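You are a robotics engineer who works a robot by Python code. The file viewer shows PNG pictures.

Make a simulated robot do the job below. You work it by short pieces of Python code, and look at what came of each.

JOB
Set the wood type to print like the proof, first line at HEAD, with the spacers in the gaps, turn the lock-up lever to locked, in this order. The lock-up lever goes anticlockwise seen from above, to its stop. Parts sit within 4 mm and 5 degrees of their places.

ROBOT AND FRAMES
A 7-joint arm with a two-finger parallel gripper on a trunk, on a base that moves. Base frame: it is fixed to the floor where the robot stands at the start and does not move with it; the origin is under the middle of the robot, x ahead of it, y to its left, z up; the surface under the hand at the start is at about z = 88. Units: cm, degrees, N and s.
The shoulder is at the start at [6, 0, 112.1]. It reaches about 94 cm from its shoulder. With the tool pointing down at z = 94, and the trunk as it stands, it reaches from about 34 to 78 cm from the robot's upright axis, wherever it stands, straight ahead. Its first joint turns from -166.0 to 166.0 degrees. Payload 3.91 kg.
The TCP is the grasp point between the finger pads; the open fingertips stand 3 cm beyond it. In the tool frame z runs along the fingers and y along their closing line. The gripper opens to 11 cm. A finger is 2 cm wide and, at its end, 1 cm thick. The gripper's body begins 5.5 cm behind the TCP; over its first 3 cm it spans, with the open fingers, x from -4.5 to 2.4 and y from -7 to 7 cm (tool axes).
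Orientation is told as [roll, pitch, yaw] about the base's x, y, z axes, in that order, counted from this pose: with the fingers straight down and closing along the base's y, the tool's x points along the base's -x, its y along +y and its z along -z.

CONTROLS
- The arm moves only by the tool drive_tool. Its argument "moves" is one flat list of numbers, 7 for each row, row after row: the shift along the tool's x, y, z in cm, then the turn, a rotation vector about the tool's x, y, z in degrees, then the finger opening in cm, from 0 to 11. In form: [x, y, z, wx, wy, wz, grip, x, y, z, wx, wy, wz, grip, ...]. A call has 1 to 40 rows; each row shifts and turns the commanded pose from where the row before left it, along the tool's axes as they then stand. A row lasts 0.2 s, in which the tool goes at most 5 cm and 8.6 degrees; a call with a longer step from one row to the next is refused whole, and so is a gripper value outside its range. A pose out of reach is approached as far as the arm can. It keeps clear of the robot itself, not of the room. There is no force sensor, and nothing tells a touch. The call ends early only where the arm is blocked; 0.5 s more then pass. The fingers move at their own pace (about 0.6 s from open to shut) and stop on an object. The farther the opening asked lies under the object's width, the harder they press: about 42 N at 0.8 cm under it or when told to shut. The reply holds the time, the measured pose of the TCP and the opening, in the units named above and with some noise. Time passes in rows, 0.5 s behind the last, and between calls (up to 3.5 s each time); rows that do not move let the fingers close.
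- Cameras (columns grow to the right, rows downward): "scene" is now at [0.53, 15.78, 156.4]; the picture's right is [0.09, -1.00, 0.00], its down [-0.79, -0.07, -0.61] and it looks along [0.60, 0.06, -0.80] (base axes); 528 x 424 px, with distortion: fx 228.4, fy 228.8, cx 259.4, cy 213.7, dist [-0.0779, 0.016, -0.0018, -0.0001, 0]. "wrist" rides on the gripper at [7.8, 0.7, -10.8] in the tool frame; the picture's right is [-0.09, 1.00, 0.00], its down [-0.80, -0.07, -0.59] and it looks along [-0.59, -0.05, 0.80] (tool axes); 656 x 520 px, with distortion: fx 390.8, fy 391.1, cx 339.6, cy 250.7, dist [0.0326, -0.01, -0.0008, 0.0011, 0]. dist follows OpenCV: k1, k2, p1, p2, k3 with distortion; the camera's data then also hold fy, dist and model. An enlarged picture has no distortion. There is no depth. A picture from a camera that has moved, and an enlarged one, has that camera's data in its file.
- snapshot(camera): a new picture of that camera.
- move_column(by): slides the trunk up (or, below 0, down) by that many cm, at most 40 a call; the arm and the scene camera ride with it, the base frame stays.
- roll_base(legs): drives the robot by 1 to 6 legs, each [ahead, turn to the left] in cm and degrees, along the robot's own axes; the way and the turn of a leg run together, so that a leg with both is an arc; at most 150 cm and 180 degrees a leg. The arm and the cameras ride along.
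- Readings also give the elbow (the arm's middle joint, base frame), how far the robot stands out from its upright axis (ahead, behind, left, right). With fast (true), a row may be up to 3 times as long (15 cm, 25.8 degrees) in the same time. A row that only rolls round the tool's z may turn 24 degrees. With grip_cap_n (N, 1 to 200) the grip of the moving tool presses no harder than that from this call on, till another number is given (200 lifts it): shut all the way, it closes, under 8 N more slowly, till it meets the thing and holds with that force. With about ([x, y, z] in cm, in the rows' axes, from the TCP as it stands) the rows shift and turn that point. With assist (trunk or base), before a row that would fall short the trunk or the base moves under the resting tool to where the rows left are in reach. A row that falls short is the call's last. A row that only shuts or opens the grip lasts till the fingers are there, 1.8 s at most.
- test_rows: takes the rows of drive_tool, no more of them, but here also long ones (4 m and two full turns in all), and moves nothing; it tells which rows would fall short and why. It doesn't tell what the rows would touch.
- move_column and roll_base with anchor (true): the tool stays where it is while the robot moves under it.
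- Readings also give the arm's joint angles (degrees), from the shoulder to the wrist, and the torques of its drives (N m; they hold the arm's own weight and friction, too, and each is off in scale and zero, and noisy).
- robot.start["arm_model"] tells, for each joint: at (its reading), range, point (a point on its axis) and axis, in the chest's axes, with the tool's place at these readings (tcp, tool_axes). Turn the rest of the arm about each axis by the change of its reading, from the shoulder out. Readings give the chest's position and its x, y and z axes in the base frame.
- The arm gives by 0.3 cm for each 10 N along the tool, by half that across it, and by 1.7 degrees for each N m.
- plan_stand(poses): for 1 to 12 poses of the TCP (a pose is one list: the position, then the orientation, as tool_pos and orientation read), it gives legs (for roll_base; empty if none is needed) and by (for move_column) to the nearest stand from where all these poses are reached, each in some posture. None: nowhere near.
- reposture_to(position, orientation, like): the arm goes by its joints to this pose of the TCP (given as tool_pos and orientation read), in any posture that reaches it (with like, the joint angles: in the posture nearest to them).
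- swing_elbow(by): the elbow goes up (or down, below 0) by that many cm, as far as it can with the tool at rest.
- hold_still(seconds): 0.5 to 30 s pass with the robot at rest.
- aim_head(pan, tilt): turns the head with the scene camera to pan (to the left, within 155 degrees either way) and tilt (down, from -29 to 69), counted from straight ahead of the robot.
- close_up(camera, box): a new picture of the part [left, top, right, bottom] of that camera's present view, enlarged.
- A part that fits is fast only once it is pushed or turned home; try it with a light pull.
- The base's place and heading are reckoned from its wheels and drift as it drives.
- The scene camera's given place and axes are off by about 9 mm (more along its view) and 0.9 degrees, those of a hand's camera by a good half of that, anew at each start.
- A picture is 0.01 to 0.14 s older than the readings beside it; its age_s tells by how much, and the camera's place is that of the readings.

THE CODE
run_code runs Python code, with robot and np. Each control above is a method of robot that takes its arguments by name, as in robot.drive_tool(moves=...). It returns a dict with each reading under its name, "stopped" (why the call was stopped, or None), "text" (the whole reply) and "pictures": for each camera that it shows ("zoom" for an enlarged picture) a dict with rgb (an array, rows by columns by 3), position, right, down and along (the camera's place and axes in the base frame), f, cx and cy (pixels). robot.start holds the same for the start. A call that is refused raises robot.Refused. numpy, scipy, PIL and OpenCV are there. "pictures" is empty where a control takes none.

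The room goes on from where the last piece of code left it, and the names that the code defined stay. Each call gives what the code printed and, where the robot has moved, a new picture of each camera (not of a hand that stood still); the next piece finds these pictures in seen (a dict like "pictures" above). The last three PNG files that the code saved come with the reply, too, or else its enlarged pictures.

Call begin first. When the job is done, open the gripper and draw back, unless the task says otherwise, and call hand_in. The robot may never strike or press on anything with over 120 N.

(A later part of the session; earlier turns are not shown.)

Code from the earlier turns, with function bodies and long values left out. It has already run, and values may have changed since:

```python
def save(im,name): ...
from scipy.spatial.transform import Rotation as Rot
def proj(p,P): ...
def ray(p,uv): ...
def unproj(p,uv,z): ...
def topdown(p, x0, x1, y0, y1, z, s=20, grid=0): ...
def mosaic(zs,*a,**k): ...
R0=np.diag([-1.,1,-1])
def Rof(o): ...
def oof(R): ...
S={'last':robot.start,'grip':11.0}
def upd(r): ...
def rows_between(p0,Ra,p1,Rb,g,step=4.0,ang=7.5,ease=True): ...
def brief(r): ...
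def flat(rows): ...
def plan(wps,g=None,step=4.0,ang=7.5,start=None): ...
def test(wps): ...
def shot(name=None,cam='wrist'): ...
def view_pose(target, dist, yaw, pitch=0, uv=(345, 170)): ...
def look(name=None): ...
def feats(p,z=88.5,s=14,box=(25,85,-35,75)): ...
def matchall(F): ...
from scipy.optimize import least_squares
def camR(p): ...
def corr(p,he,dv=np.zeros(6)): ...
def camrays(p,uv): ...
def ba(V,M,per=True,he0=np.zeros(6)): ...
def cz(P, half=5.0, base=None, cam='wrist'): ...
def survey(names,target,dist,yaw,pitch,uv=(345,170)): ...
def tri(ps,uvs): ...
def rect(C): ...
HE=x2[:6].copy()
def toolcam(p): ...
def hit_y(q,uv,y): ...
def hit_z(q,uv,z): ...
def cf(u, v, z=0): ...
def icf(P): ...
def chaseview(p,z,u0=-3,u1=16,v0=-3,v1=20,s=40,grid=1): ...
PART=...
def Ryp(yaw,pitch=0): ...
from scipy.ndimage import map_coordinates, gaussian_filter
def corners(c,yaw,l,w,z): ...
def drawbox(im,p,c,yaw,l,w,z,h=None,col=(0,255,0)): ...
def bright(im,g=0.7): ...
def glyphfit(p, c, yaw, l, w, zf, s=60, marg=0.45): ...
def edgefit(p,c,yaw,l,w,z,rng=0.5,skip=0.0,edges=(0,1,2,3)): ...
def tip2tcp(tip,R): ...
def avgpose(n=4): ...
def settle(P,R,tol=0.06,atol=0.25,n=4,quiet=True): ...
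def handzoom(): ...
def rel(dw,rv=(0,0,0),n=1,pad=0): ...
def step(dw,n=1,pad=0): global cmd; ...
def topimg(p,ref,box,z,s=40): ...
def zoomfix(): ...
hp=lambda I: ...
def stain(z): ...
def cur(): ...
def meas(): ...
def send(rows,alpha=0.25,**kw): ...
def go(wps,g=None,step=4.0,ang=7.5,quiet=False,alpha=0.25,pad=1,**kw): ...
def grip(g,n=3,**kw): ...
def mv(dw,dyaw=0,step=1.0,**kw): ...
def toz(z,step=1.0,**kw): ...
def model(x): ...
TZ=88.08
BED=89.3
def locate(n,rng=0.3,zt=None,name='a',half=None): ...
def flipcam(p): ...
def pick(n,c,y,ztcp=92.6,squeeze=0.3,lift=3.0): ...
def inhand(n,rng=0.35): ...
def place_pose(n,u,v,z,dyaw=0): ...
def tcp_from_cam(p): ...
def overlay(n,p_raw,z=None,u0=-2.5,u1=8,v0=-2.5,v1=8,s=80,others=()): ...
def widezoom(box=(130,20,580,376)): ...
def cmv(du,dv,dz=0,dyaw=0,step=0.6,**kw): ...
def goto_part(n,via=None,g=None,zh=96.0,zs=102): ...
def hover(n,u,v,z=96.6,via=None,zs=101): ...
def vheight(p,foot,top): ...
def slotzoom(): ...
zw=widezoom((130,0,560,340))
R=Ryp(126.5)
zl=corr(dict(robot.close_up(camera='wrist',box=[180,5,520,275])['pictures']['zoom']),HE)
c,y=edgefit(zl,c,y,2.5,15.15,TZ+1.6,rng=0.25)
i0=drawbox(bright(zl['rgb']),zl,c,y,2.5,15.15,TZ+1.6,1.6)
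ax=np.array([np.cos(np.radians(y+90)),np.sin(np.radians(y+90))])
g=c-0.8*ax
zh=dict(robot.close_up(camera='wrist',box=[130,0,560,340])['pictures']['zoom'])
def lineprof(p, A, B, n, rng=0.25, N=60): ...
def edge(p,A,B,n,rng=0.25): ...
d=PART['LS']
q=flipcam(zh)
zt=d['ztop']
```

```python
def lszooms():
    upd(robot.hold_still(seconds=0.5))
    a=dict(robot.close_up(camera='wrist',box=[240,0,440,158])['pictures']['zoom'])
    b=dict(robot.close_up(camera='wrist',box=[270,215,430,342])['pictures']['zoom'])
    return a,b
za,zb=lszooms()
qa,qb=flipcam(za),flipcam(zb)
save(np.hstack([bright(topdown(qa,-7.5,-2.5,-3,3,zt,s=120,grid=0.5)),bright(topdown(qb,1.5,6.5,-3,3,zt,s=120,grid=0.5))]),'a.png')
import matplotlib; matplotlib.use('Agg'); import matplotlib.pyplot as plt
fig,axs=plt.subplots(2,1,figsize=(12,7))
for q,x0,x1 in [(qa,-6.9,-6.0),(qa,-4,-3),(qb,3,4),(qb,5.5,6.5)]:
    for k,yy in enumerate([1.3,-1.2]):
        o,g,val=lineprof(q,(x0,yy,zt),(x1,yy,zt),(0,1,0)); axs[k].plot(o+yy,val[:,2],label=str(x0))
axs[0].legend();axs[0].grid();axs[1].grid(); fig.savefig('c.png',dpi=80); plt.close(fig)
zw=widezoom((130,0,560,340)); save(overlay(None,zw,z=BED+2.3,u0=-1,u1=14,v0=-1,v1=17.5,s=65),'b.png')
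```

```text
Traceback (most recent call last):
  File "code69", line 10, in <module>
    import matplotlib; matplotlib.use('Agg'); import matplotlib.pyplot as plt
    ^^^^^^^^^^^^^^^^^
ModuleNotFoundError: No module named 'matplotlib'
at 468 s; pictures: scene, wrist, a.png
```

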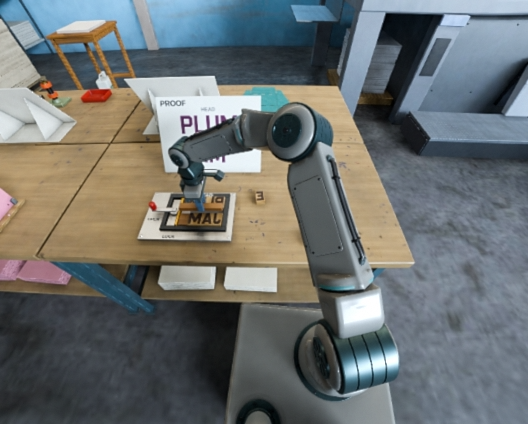

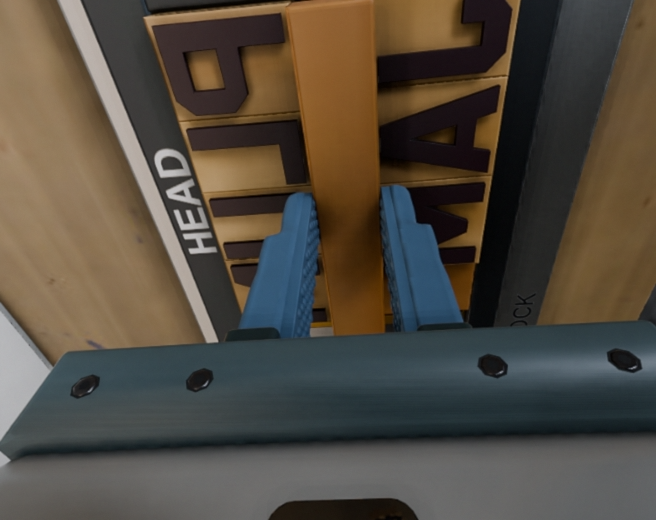

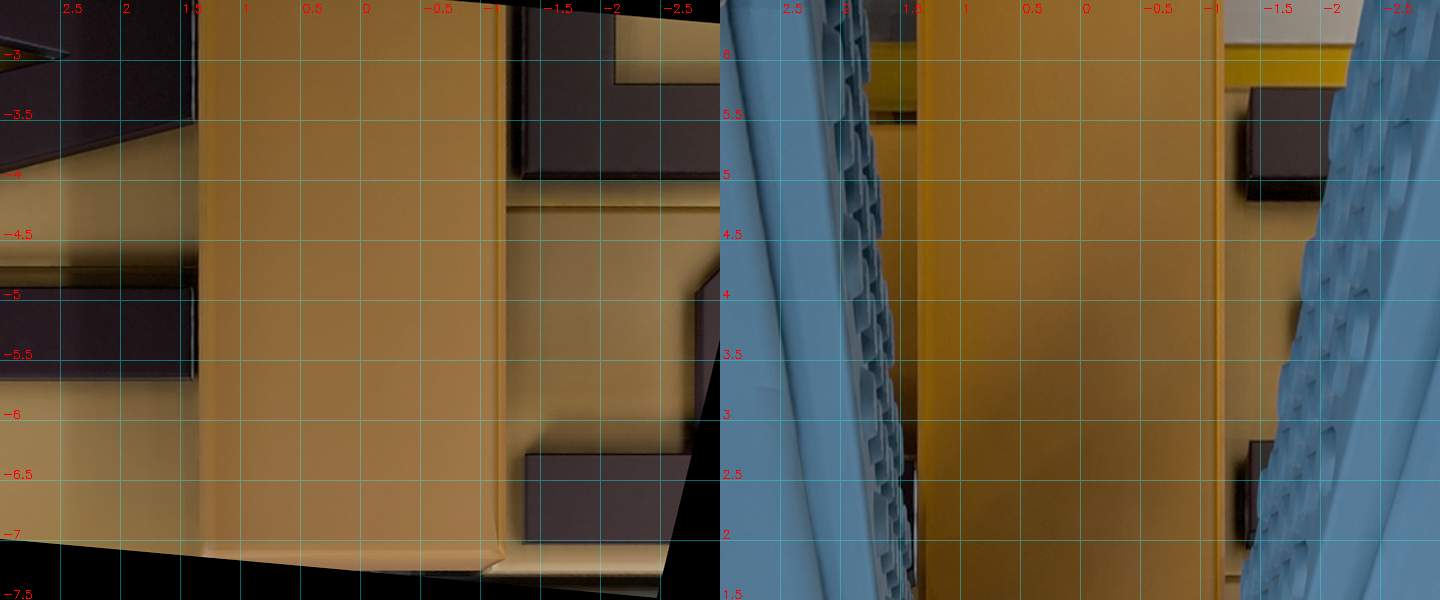

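```python
FACE=BED+2.33
def lsmeas(show=None):
    upd(robot.hold_still(seconds=0.5))
    zw=dict(robot.close_up(camera='wrist',box=[130,0,560,340])['pictures']['zoom']); q=corr(zw,HE)
    P,R=tcp_from_cam(zw)
    un=cf(1,0)-cf(0,0); out={}
    for nm,u,v0,v1 in [('P',4.75,0.45,1.0),('L',4.75,4.2,5.8),('M',4.75,14.5,15.0),('J',8.0,2.1,2.6),('A',8.0,4.8,5.3)]:
        o,g,val=lineprof(q,cf(u,v0,FACE),cf(u,v1,FACE),un,rng=0.4,N=25)
        s=np.gradient(gaussian_filter(val[:,0],2)); out[nm]=round(u+o[(s if u<6 else -s).argmax()],3)
    def W(x,y,z): return P+R@(R0@np.array([x,y,z]))
    pts={k:W(x,y,zt-1.6) for k,x,y in [('n1',-7.15,-1.208),('f1',8.2,-1.208),('n2',-7.15,1.342),('f2',8.2,1.342)]}
    print('glyph',{k:float(v) for k,v in out.items()})
    print(' '.join(f"{k}: u {icf(w)[0]:.2f} v {icf(w)[1]:.2f} z {w[2]:.2f} |" for k,w in pts.items()))
    if show: save(overlay(None,zw,z=FACE,u0=0,u1=13,v0=-1,v1=17.5,s=65),show)
    return out,pts,zw
cmv(-0.1,0.2,0,alpha=0)
o,pts,zw=lsmeas('b.png')
```

```text
pos [49.22, 40.99, 96.28] ori [0.0, 0.4, 95.0] w 2.48 err [ 0.13 -0.07 -0.02] [-0.4 -0.   0.1] q [-16.2, 55.1, 46.1, 82.8, -42.8, 60.7, -23.5]
glyph {'P': 4.63, 'L': 4.645, 'M': 4.66, 'J': 7.66, 'A': 7.685}
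n1: u 4.97 v 0.22 z 92.32 | f1: u 5.02 v 15.57 z 92.27 | n2: u 7.52 v 0.21 z 92.32 | f2: u 7.57 v 15.56 z 92.27 |
at 469 s; pictures: scene, wrist, b.png
```

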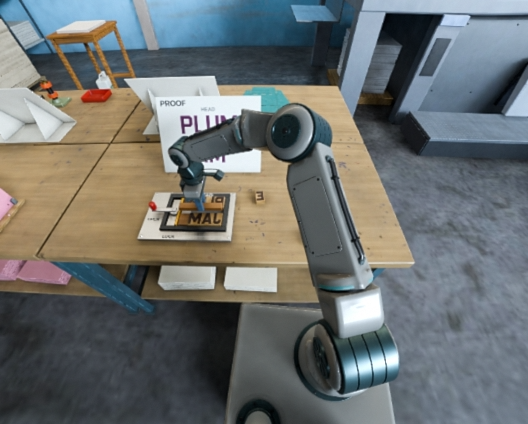

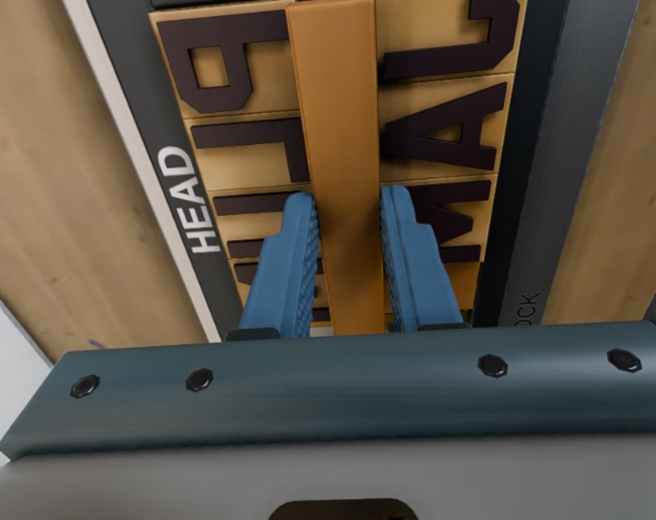

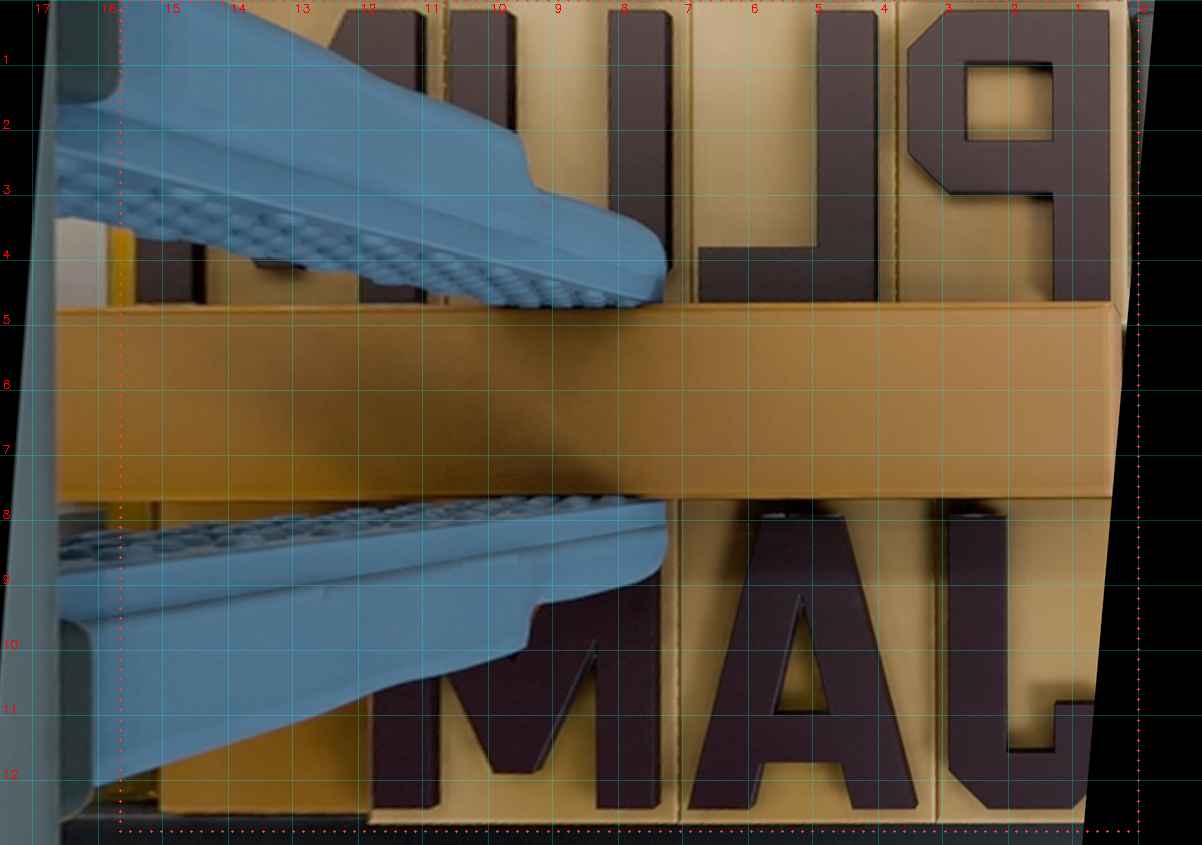

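```python
DG=12.24
def gedge(q,A,B,n,sign,rng):
    o,g,val=lineprof(q,A,B,n,rng=rng,N=25); s=sign*np.gradient(gaussian_filter(val[:,0],2)); return o[s.argmax()],s.max()
def lsmeas(show=None,quiet=False):
    upd(robot.hold_still(seconds=0.5))
    zw=dict(robot.close_up(camera='wrist',box=[100,0,590,388])['pictures']['zoom']); q=corr(zw,HE)
    P,R=tcp_from_cam(zw); un=cf(1,0)-cf(0,0); vn=cf(0,1)-cf(0,0)
    sh=np.zeros(3)
    for it in range(3):
        qq=dict(q); qq['position']=q['position']+sh
        T=[(v,0.27+gedge(qq,cf(0.27,v-h,FACE),cf(0.27,v+h,FACE),un,-1,0.45 if it==0 else 0.15)[0]) for v,h in [(1.6,0.7),(4.3,0.2),(7.5,0.2),(9.95,0.2)]]
        B=[(v,12.51+gedge(qq,cf(12.51,v-h,FACE),cf(12.51,v+h,FACE),un,1,0.3 if it==0 else 0.15)[0]) for v,h in [(1.7,0.3),(3.7,0.2),(6.3,0.2),(7.6,0.2),(11.0,0.2)]]
        ev=gedge(qq,cf(1.0,0.29,FACE),cf(4.0,0.29,FACE),vn,-1,0.35 if it==0 else 0.15)[0]
        T=np.array(T);B=np.array(B); t=np.median(T[:,1]);b=np.median(B[:,1])
        hgt=qq['position'][2]-FACE; k=DG/(b-t); uc=icf(qq['position'])[0]
        mid=uc+((t+b)/2-uc)*k
        sh=sh+un*(6.39-mid)+np.array([0,0,hgt*(k-1)])-vn*ev
    A=np.array([[1,0,v] for v in T[:,0]]+[[0,1,v] for v in B[:,0]]); yv=np.concatenate([T[:,1],B[:,1]])
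    s=least_squares(lambda x:A@x-yv,[t,b,0],loss='soft_l1',f_scale=0.01); sl=s.x[2]
    def W(x,y,z): return P+sh+R@(R0@np.array([x,y,z]))
    pts={}
    for k_,x,y in [('n1',-7.15,-1.208),('f1',8.2,-1.208),('n2',-7.15,1.342),('f2',8.2,1.342)]:
        w=W(x,y,zt-1.6); u,v=icf(w); pts[k_]=np.array([u-sl*(v-5.5),v,w[2]])
    un_=(pts['n1'][0]+pts['n2'][0])/2-6.39; uf=(pts['f1'][0]+pts['f2'][0])/2-6.39
    if not quiet:
        print(f"off near {un_:.3f} far {uf:.3f} | edge1 u {pts['n1'][0]:.2f} {pts['f1'][0]:.2f} z {pts['n1'][2]:.2f} {pts['f1'][2]:.2f} | edge2 u {pts['n2'][0]:.2f} {pts['f2'][0]:.2f} z {pts['n2'][2]:.2f} {pts['f2'][2]:.2f} | v {pts['n1'][1]:.2f} | res {np.abs(s.fun).round(2)} sh {sh.round(2)} cmdz {cur()[0][2]:.2f} w {S['last']['width']}")
    if show:
        qq=dict(q); qq['position']=q['position']+sh; save(chaseview(qq,FACE,-0.5,13.3,-1,17.5,s=65),show)
    return un_,uf,pts
lsmeas()
cmv(0.0,0.05,-0.45,dyaw=-0.12,alpha=0,quiet=True)
lsmeas('b.png')
```

```text
off near -0.061 far -0.003 | edge1 u 5.05 5.11 z 92.27 92.22 | edge2 u 7.60 7.66 z 92.27 92.22 | v 0.09 | res [0.01 0.   0.   0.   0.   0.   0.   0.   0.01] sh [-0.08 -0.14 -0.05] cmdz 96.30 w 2.48
off near 0.031 far 0.089 | edge1 u 5.15 5.20 z 91.84 91.77 | edge2 u 7.70 7.75 z 91.84 91.77 | v 0.21 | res [0.01 0.   0.   0.   0.   0.   0.01 0.   0.  ] sh [-0.06 -0.08  0.01] cmdz 95.85 w 2.48
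at 471 s; pictures: scene, wrist, b.png
```

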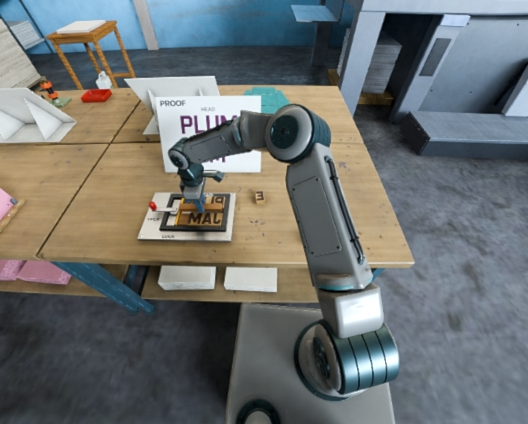

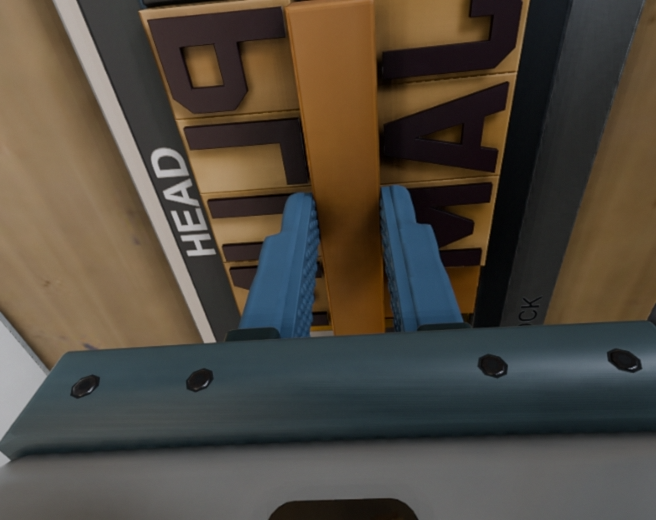

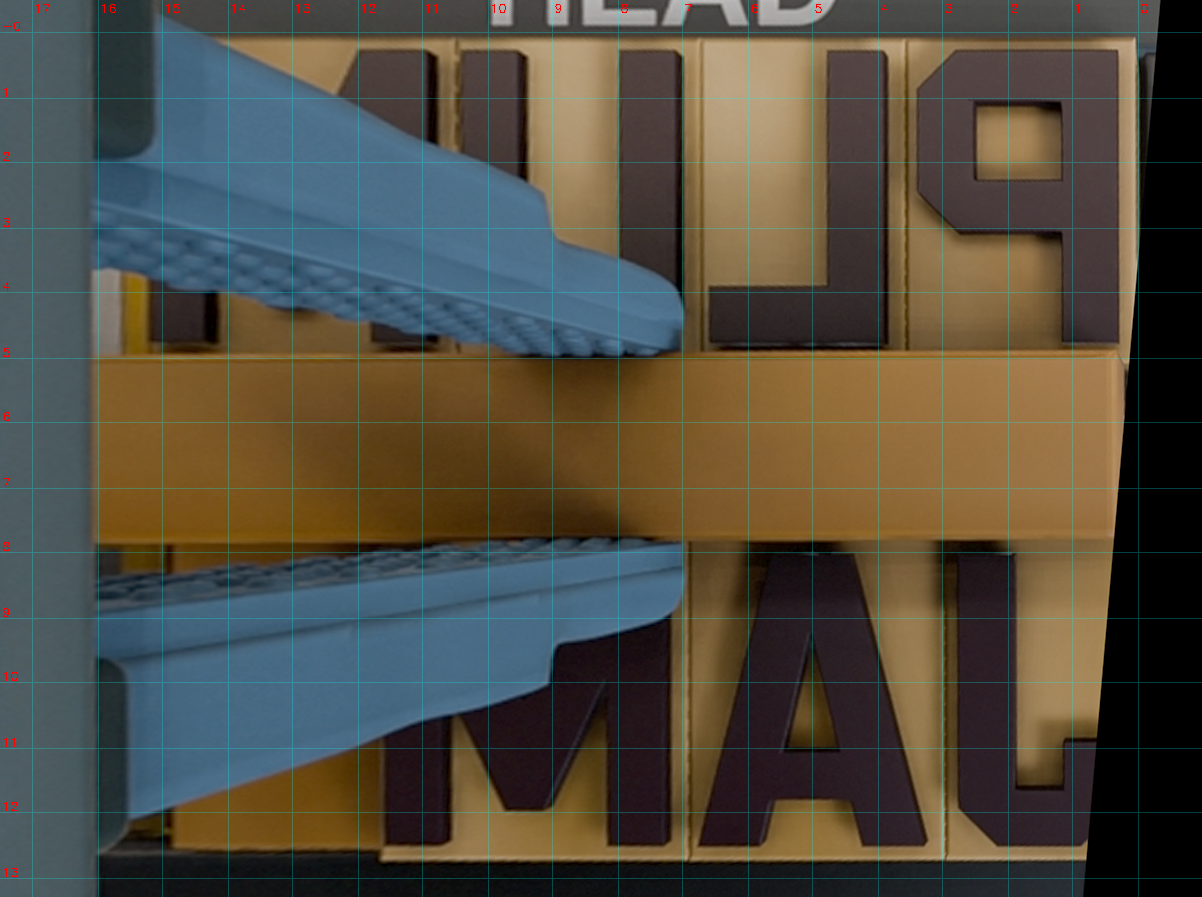

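```python
def trim(n=8,tol=0.025,dz=0):
    for i in range(n):
        a,b,pts=lsmeas()
        if max(abs(a),abs(b))<tol: return True
        ut=a+(b-a)*7.15/15.35; yw=np.degrees((b-a)/15.35); dv=0.18-pts['n1'][1]
        cmv(-0.6*ut,0.5*dv if abs(dv)>0.06 else 0,dz,dyaw=-0.7*yw,alpha=0,quiet=True)
    return False
print(trim())
```

```text
off near 0.030 far 0.089 | edge1 u 5.15 5.20 z 91.84 91.77 | edge2 u 7.70 7.75 z 91.84 91.77 | v 0.21 | res [0.01 0.   0.   0.   0.   0.   0.   0.   0.01] sh [-0.06 -0.07  0.01] cmdz 95.85 w 2.48
off near -0.097 far -0.032 | edge1 u 5.02 5.08 z 91.86 91.79 | edge2 u 7.57 7.63 z 91.86 91.79 | v 0.25 | res [0.02 0.   0.   0.   0.   0.   0.01 0.   0.01] sh [-0.04 -0.08  0.07] cmdz 95.85 w 2.48
off near -0.039 far -0.114 | edge1 u 5.08 5.00 z 91.82 91.75 | edge2 u 7.63 7.55 z 91.82 91.75 | v 0.25 | res [0.01 0.   0.   0.   0.   0.   0.01 0.   0.01] sh [-0.09 -0.04 -0.02] cmdz 95.85 w 2.48
off near 0.045 far -0.032 | edge1 u 5.16 5.08 z 91.89 91.81 | edge2 u 7.71 7.63 z 91.89 91.81 | v 0.18 | res [0.01 0.   0.   0.   0.   0.   0.   0.01 0.01] sh [ 0.05 -0.03  0.03] cmdz 95.85 w 2.48
off near -0.027 far 0.031 | edge1 u 5.09 5.15 z 91.95 91.88 | edge2 u 7.64 7.70 z 91.95 91.88 | v 0.21 | res [0.01 0.   0.   0.   0.   0.   0.   0.   0.01] sh [ 0.1  -0.07  0.01] cmdz 95.85 w 2.48
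off near 0.021 far 0.080 | edge1 u 5.14 5.20 z 91.88 91.81 | edge2 u 7.69 7.75 z 91.88 91.81 | v 0.19 | res [0.01 0.01 0.   0.   0.   0.   0.01 0.   0.  ] sh [ 0.03 -0.15  0.07] cmdz 95.85 w 2.48
off near 0.143 far 0.075 | edge1 u 5.26 5.19 z 91.83 91.72 | edge2 u 7.81 7.74 z 91.83 91.73 | v 0.10 | res [0.02 0.   0.   0.01 0.   0.   0.   0.   0.01] sh [-0.04 -0.04  0.05] cmdz 95.85 w 2.48
off near 0.030 far -0.039 | edge1 u 5.14 5.08 z 91.84 91.76 | edge2 u 7.69 7.63 z 91.85 91.77 | v 0.15 | res [0.02 0.   0.   0.01 0.   0.   0.   0.   0.01] sh [ 0.01  0.04 -0.01] cmdz 95.85 w 2.48
False
at 479 s; pictures: scene, wrist, 710_zoom.png, 713_zoom.png, 716_zoom.png
```

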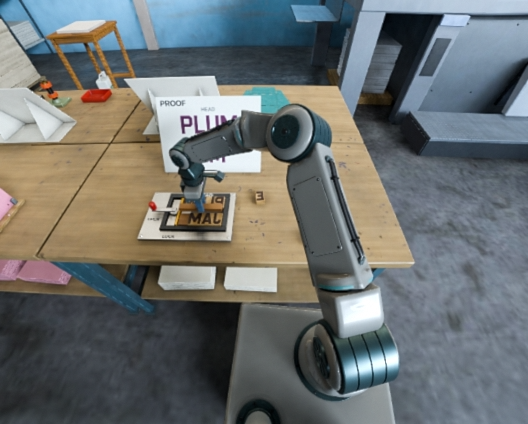

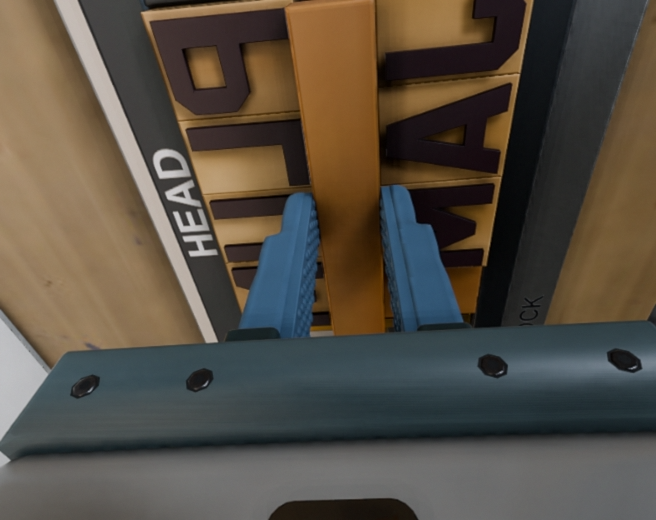

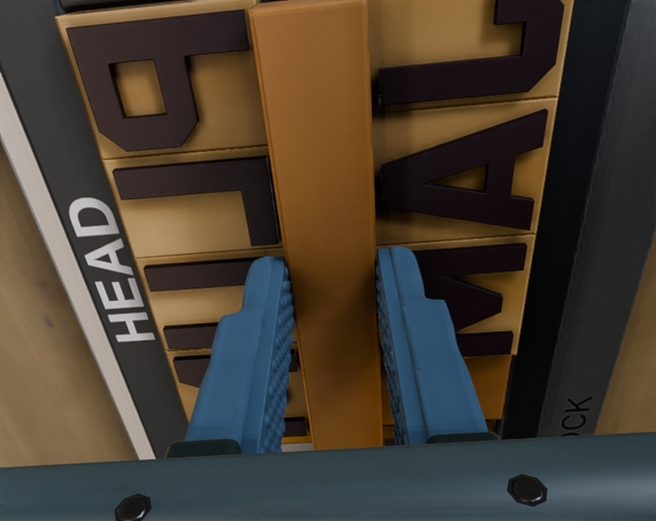

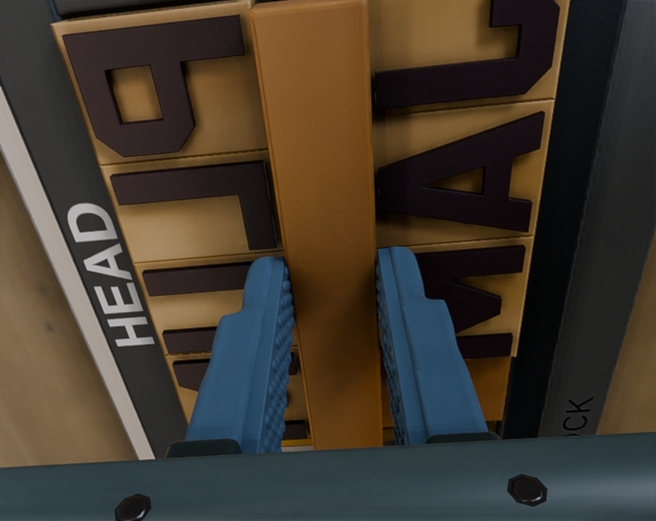

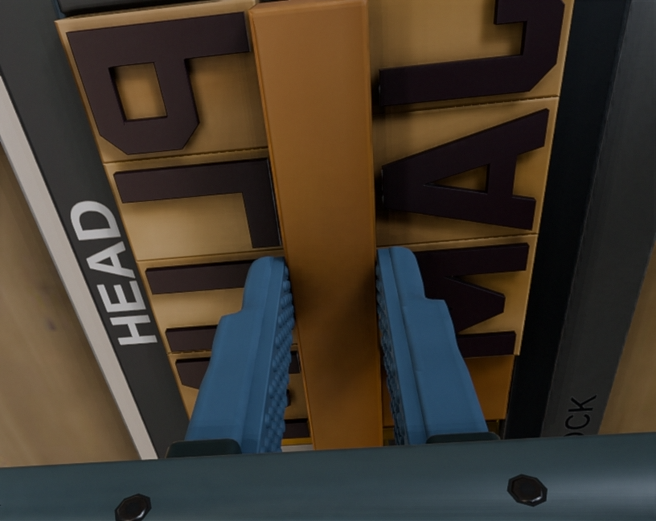

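```python
VAX=cf(0,1)-cf(0,0); UAX=cf(1,0)-cf(0,0)
def pivot(dang,du=0,dv=0,dz=0,n=None,alpha=0):
    p,R=cur(); e=p+R@(R0@np.array([0,-1.208,zt-1.6])); n=n or max(1,int(np.ceil(abs(dang)/2.0)),int(np.ceil(np.linalg.norm([du,dv,dz])/0.15)))
    rows=[];pp,RR=p,R
    for i in range(1,n+1):
        Q=Rot.from_rotvec(np.radians(dang*i/n)*VAX).as_matrix(); p1=e+Q@(p-e)+(UAX*du+VAX*dv+np.array([0,0,dz]))*i/n; R1=Q@R
        rows.append(list(RR.T@(p1-pp))+list(np.degrees(Rot.from_matrix(RR.T@R1).as_rotvec()))+[S['grip']]); pp,RR=p1,R1
    return send(rows+[[0,0,0,0,0,0,S['grip']]],alpha=alpha)
a,b,pts=lsmeas()
pivot(12,du=5.33-(pts['n1'][0]+pts['f1'][0])/2,dz=0.05)
a,b,pts=lsmeas('b.png')
```

```text
off near -0.040 far 0.017 | edge1 u 5.07 5.13 z 91.74 91.79 | edge2 u 7.62 7.68 z 91.75 91.80 | v 0.19 | res [0.01 0.   0.   0.   0.   0.   0.01 0.   0.01] sh [ 0.06 -0.03  0.14] cmdz 95.85 w 2.48
off near 0.108 far 0.191 | edge1 u 5.25 5.33 z 91.87 91.86 | edge2 u 7.75 7.83 z 92.38 92.37 | v 0.19 | res [0.02 0.   0.   0.01 0.   0.   0.   0.   0.01] sh [-0.12 -0.11  0.1 ] cmdz 96.06 w 2.48
at 482 s; pictures: scene, wrist, b.png
```

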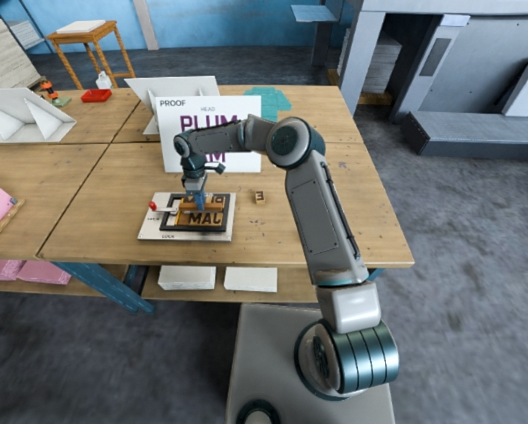

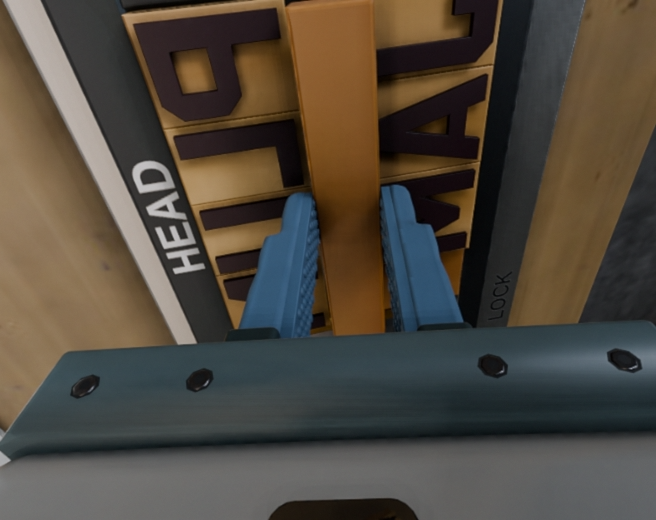

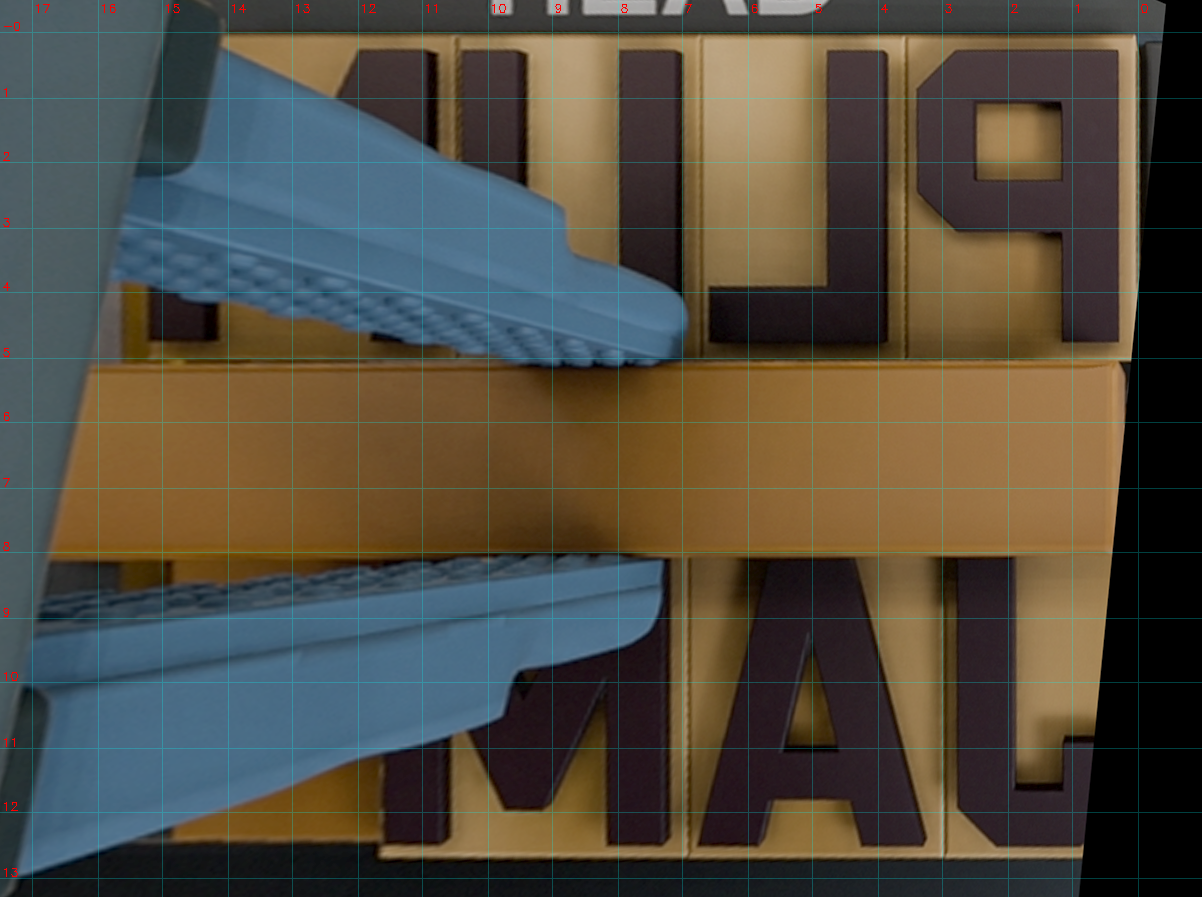

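```python
mv([0,0,0],dyaw=-0.2,alpha=0,quiet=True)
pivot(0,dz=-0.67); a,b,pts=lsmeas()
du=5.03-(pts['n1'][0]+pts['f1'][0])/2; dz=91.18-(pts['n1'][2]+pts['f1'][2])/2
pivot(0,du=du,dz=float(np.clip(dz,-0.1,0.1))); a,b,pts=lsmeas('b.png')
za,zb=lszooms(); qa,qb=flipcam(za),flipcam(zb)
save(np.hstack([bright(topdown(qa,-7.5,-2.5,-3,3,zt,s=120,grid=0.5)),bright(topdown(qb,1.5,6.5,-3,3,zt,s=120,grid=0.5))]),'a.png')
```

```text
off near 0.131 far 0.070 | edge1 u 5.27 5.21 z 91.19 91.20 | edge2 u 7.77 7.71 z 91.70 91.71 | v 0.19 | res [0.01 0.   0.   0.   0.   0.   0.   0.   0.01] sh [-0.08 -0.11 -0.02] cmdz 95.39 w 2.48
off near 0.014 far -0.029 | edge1 u 5.16 5.11 z 91.12 91.11 | edge2 u 7.65 7.61 z 91.64 91.63 | v 0.22 | res [0.01 0.   0.   0.01 0.01 0.   0.   0.   0.01] sh [ 0.03 -0.03  0.06] cmdz 95.38 w 2.48
at 486 s; pictures: scene, wrist, b.png, a.png
```

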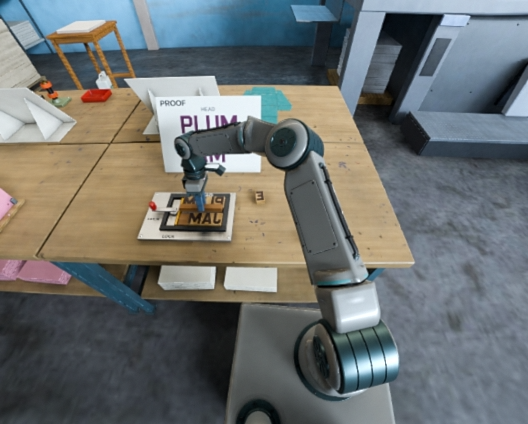

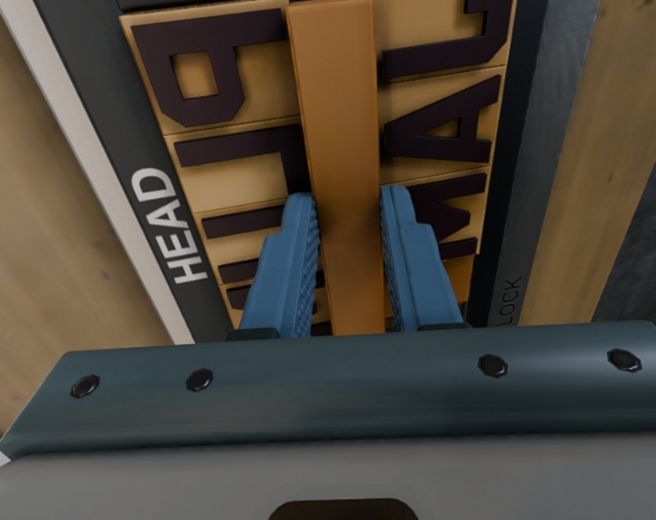

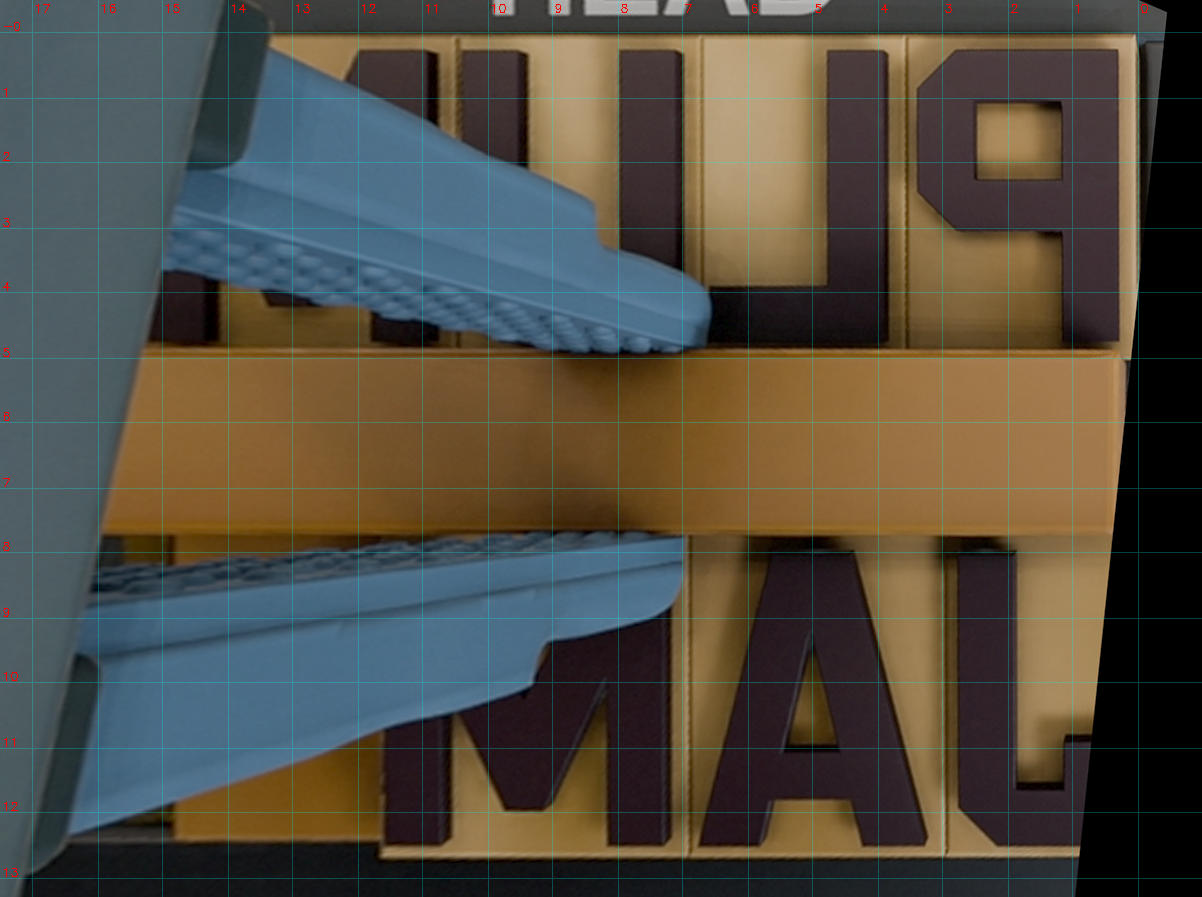

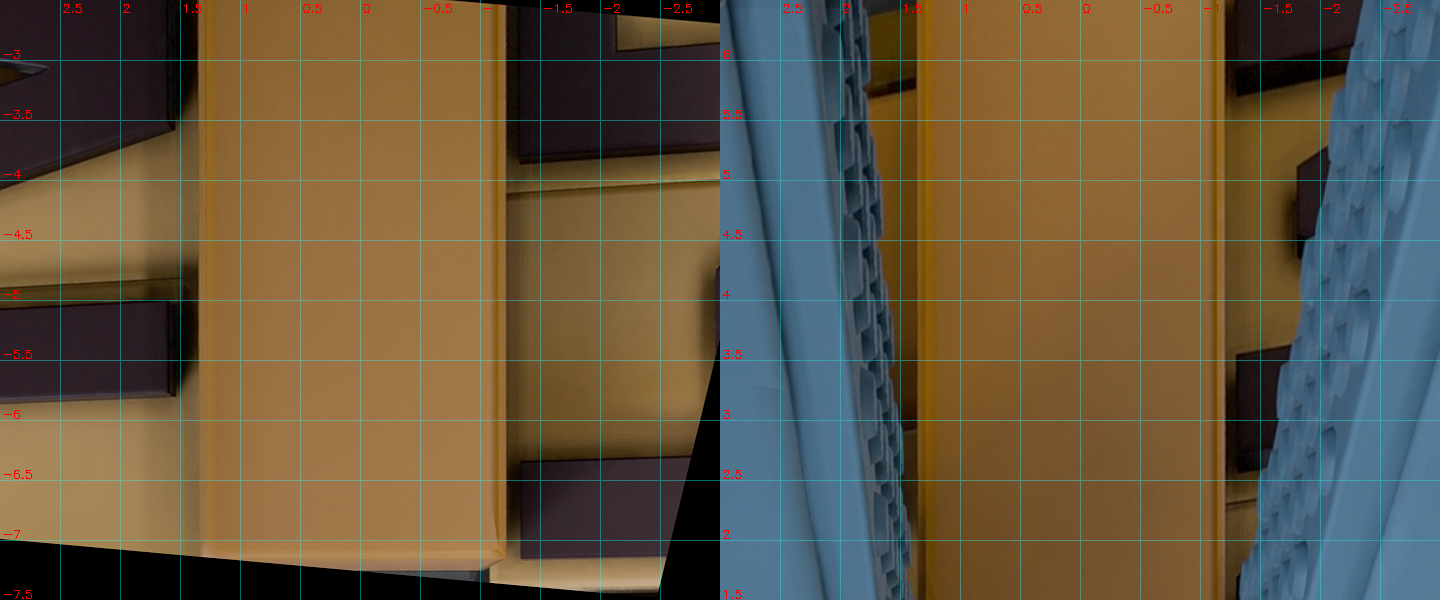

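```python
for k in range(4):
    pivot(-3,du=-0.005,dz=0.02 if k==0 else -0.02,n=3); a,b,pts=lsmeas('b.png' if k==3 else None)
za,zb=lszooms(); qa,qb=flipcam(za),flipcam(zb)
save(np.hstack([bright(topdown(qa,-7.5,-2.5,-3,3,zt,s=120,grid=0.5)),bright(topdown(qb,1.5,6.5,-3,3,zt,s=120,grid=0.5))]),'a.png')
print(S['last']['orientation'],S['last']['joint torques'])
```

```text
off near -0.037 far -0.039 | edge1 u 5.09 5.09 z 91.24 91.21 | edge2 u 7.61 7.61 z 91.62 91.60 | v 0.17 | res [0.01 0.   0.   0.   0.   0.   0.   0.   0.01] sh [-0.07 -0.06 -0.04] cmdz 95.38 w 2.48
off near -0.041 far -0.041 | edge1 u 5.08 5.08 z 91.20 91.17 | edge2 u 7.62 7.62 z 91.47 91.43 | v 0.15 | res [0.01 0.   0.   0.01 0.   0.   0.   0.   0.  ] sh [-0.07 -0.    0.01] cmdz 95.32 w 2.48
off near -0.042 far -0.047 | edge1 u 5.08 5.07 z 91.17 91.14 | edge2 u 7.62 7.62 z 91.31 91.28 | v 0.16 | res [0.01 0.   0.   0.   0.   0.   0.01 0.   0.01] sh [-0.07 -0.04  0.  ] cmdz 95.26 w 2.48
off near -0.052 far -0.054 | edge1 u 5.06 5.06 z 91.17 91.14 | edge2 u 7.61 7.61 z 91.17 91.14 | v 0.20 | res [0.01 0.   0.   0.01 0.   0.   0.   0.   0.  ] sh [-0.03 -0.12  0.07] cmdz 95.18 w 2.48
[0.1, 0.2, 94.7] [1.06, -22.21, 5.42, -6.78, 0.0, -0.04, -0.13]
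at 492 s; pictures: scene, wrist, b.png, a.png
```

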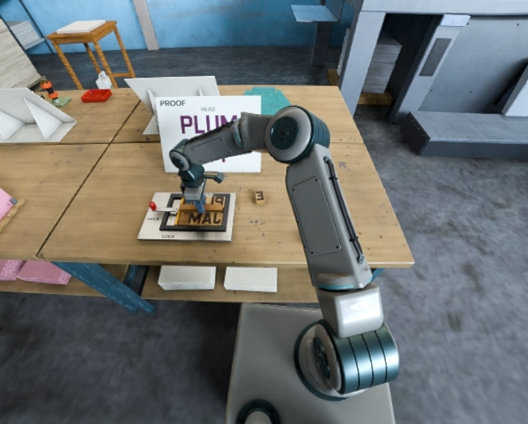

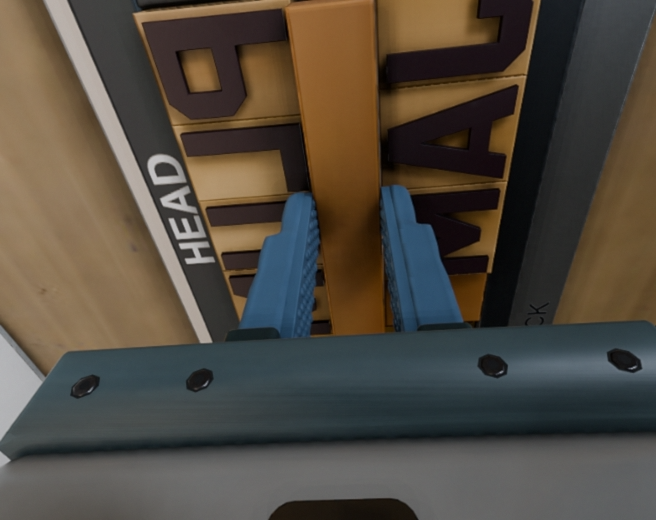

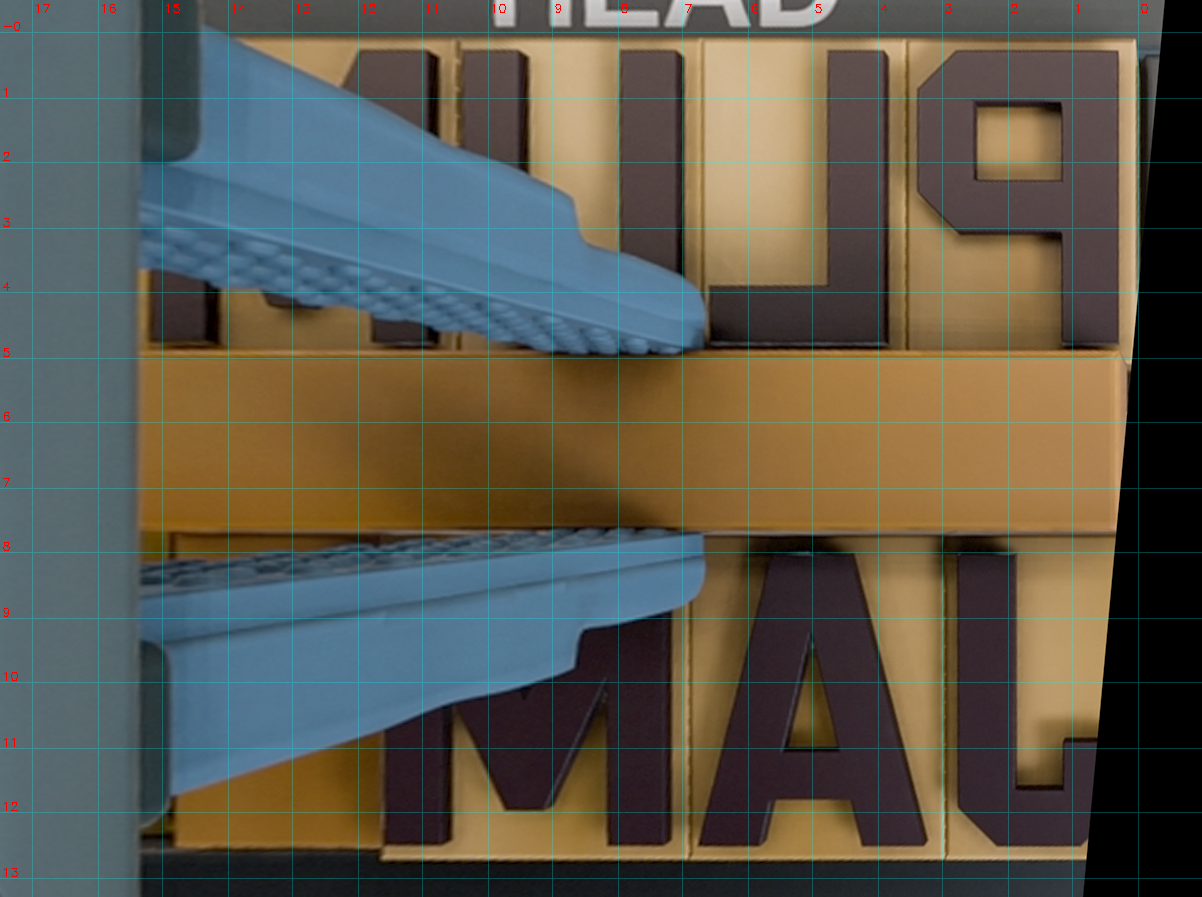

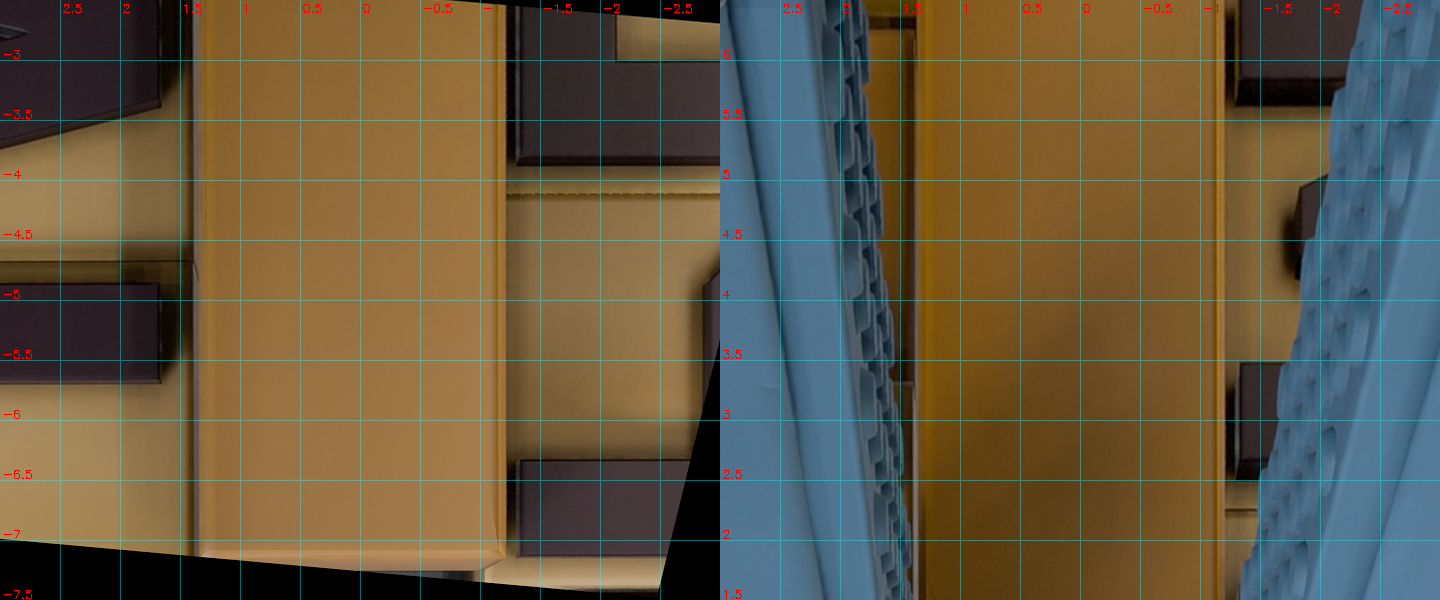

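```python
pivot(0,du=0.04,dz=-0.25,n=3); lsmeas()
pivot(0,du=0.05,dz=-0.25,n=3); a,b,pts=lsmeas('b.png')
```

```text
off near -0.049 far -0.052 | edge1 u 5.07 5.06 z 91.01 90.98 | edge2 u 7.62 7.61 z 91.01 90.98 | v 0.15 | res [0.01 0.   0.   0.01 0.   0.   0.   0.   0.01] sh [-0.02 -0.06  0.04] cmdz 94.93 w 2.48
off near 0.004 far 0.001 | edge1 u 5.12 5.12 z 90.62 90.61 | edge2 u 7.67 7.67 z 90.62 90.61 | v 0.16 | res [0. 0. 0. 0. 0. 0. 0. 0. 0.] sh [-0.03 -0.07  0.09] cmdz 94.68 w 2.48
at 496 s; pictures: scene, wrist, b.png
```

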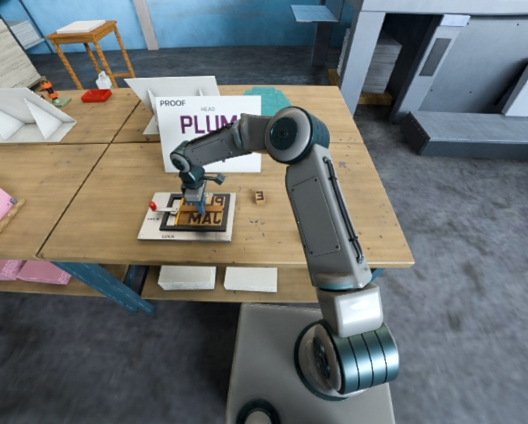

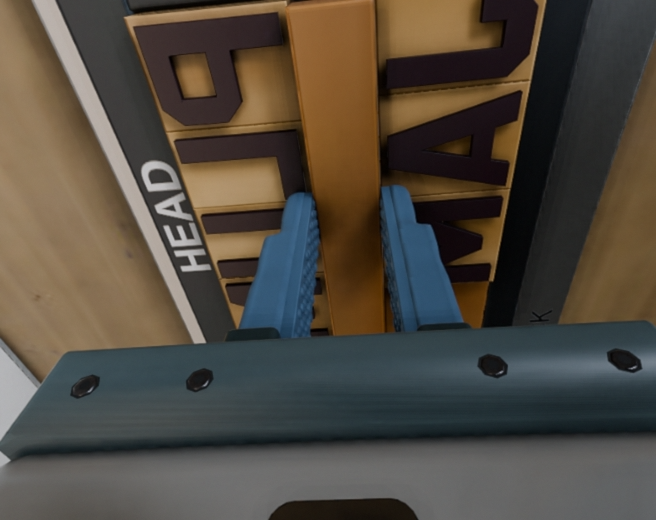

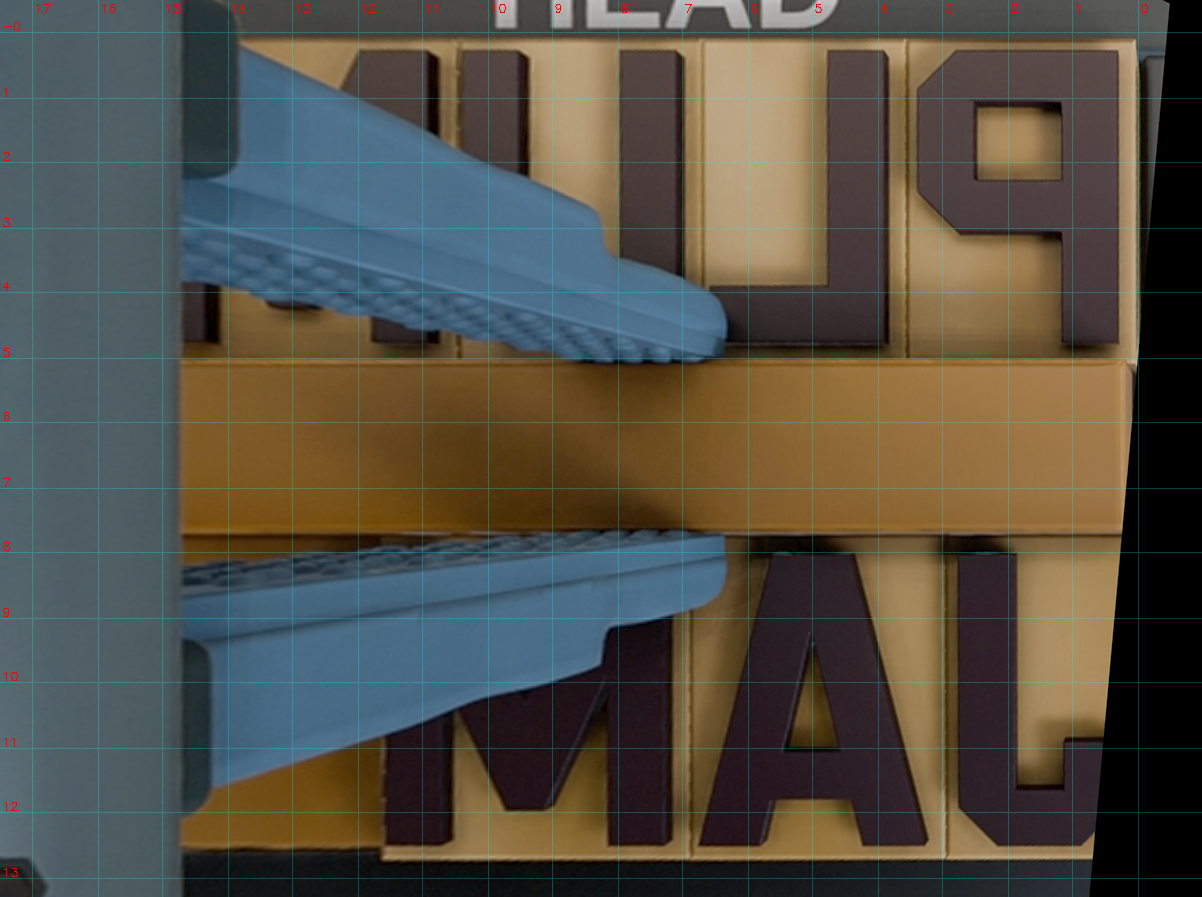

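```python
print(grip(2.65,4),grip(3.1,4))
i0=bright(robot.close_up(camera='wrist',box=[100,0,590,388])['pictures']['zoom']['rgb'])
toz(101,step=1.0)
P_,R_=view_pose(cf(6.4,9,91),27,94.8,20,(345,190))
go([(P_,R_)],g=11.0)
zw=widezoom((130,0,560,340)); zslot=zw
save(i0,'a.png'); save(overlay(None,zw,z=BED+1.6,u0=-1,u1=14,v0=-1.5,v1=18.5,s=65),'b.png')
```

```text
2.66 3.09
pos [49.08, 41.03, 101.05] ori [0.0, 0.2, 94.7] w 3.09 err [ 0.03 -0.04  0.05] [-0.3 -0.   0. ] q [-15.0, 52.1, 49.1, 81.3, -41.2, 65.4, -24.4]
pos [48.76, 42.81, 104.87] ori [0.1, 19.9, 94.7] w 11.01 err [-0.07 -0.06 -0.06] [ 0.1  0.1 -0.1] q [-30.2, 55.9, 41.7, 62.1, -43.9, 91.5, -25.5]
at 502 s; pictures: scene, wrist, a.png, b.png
```

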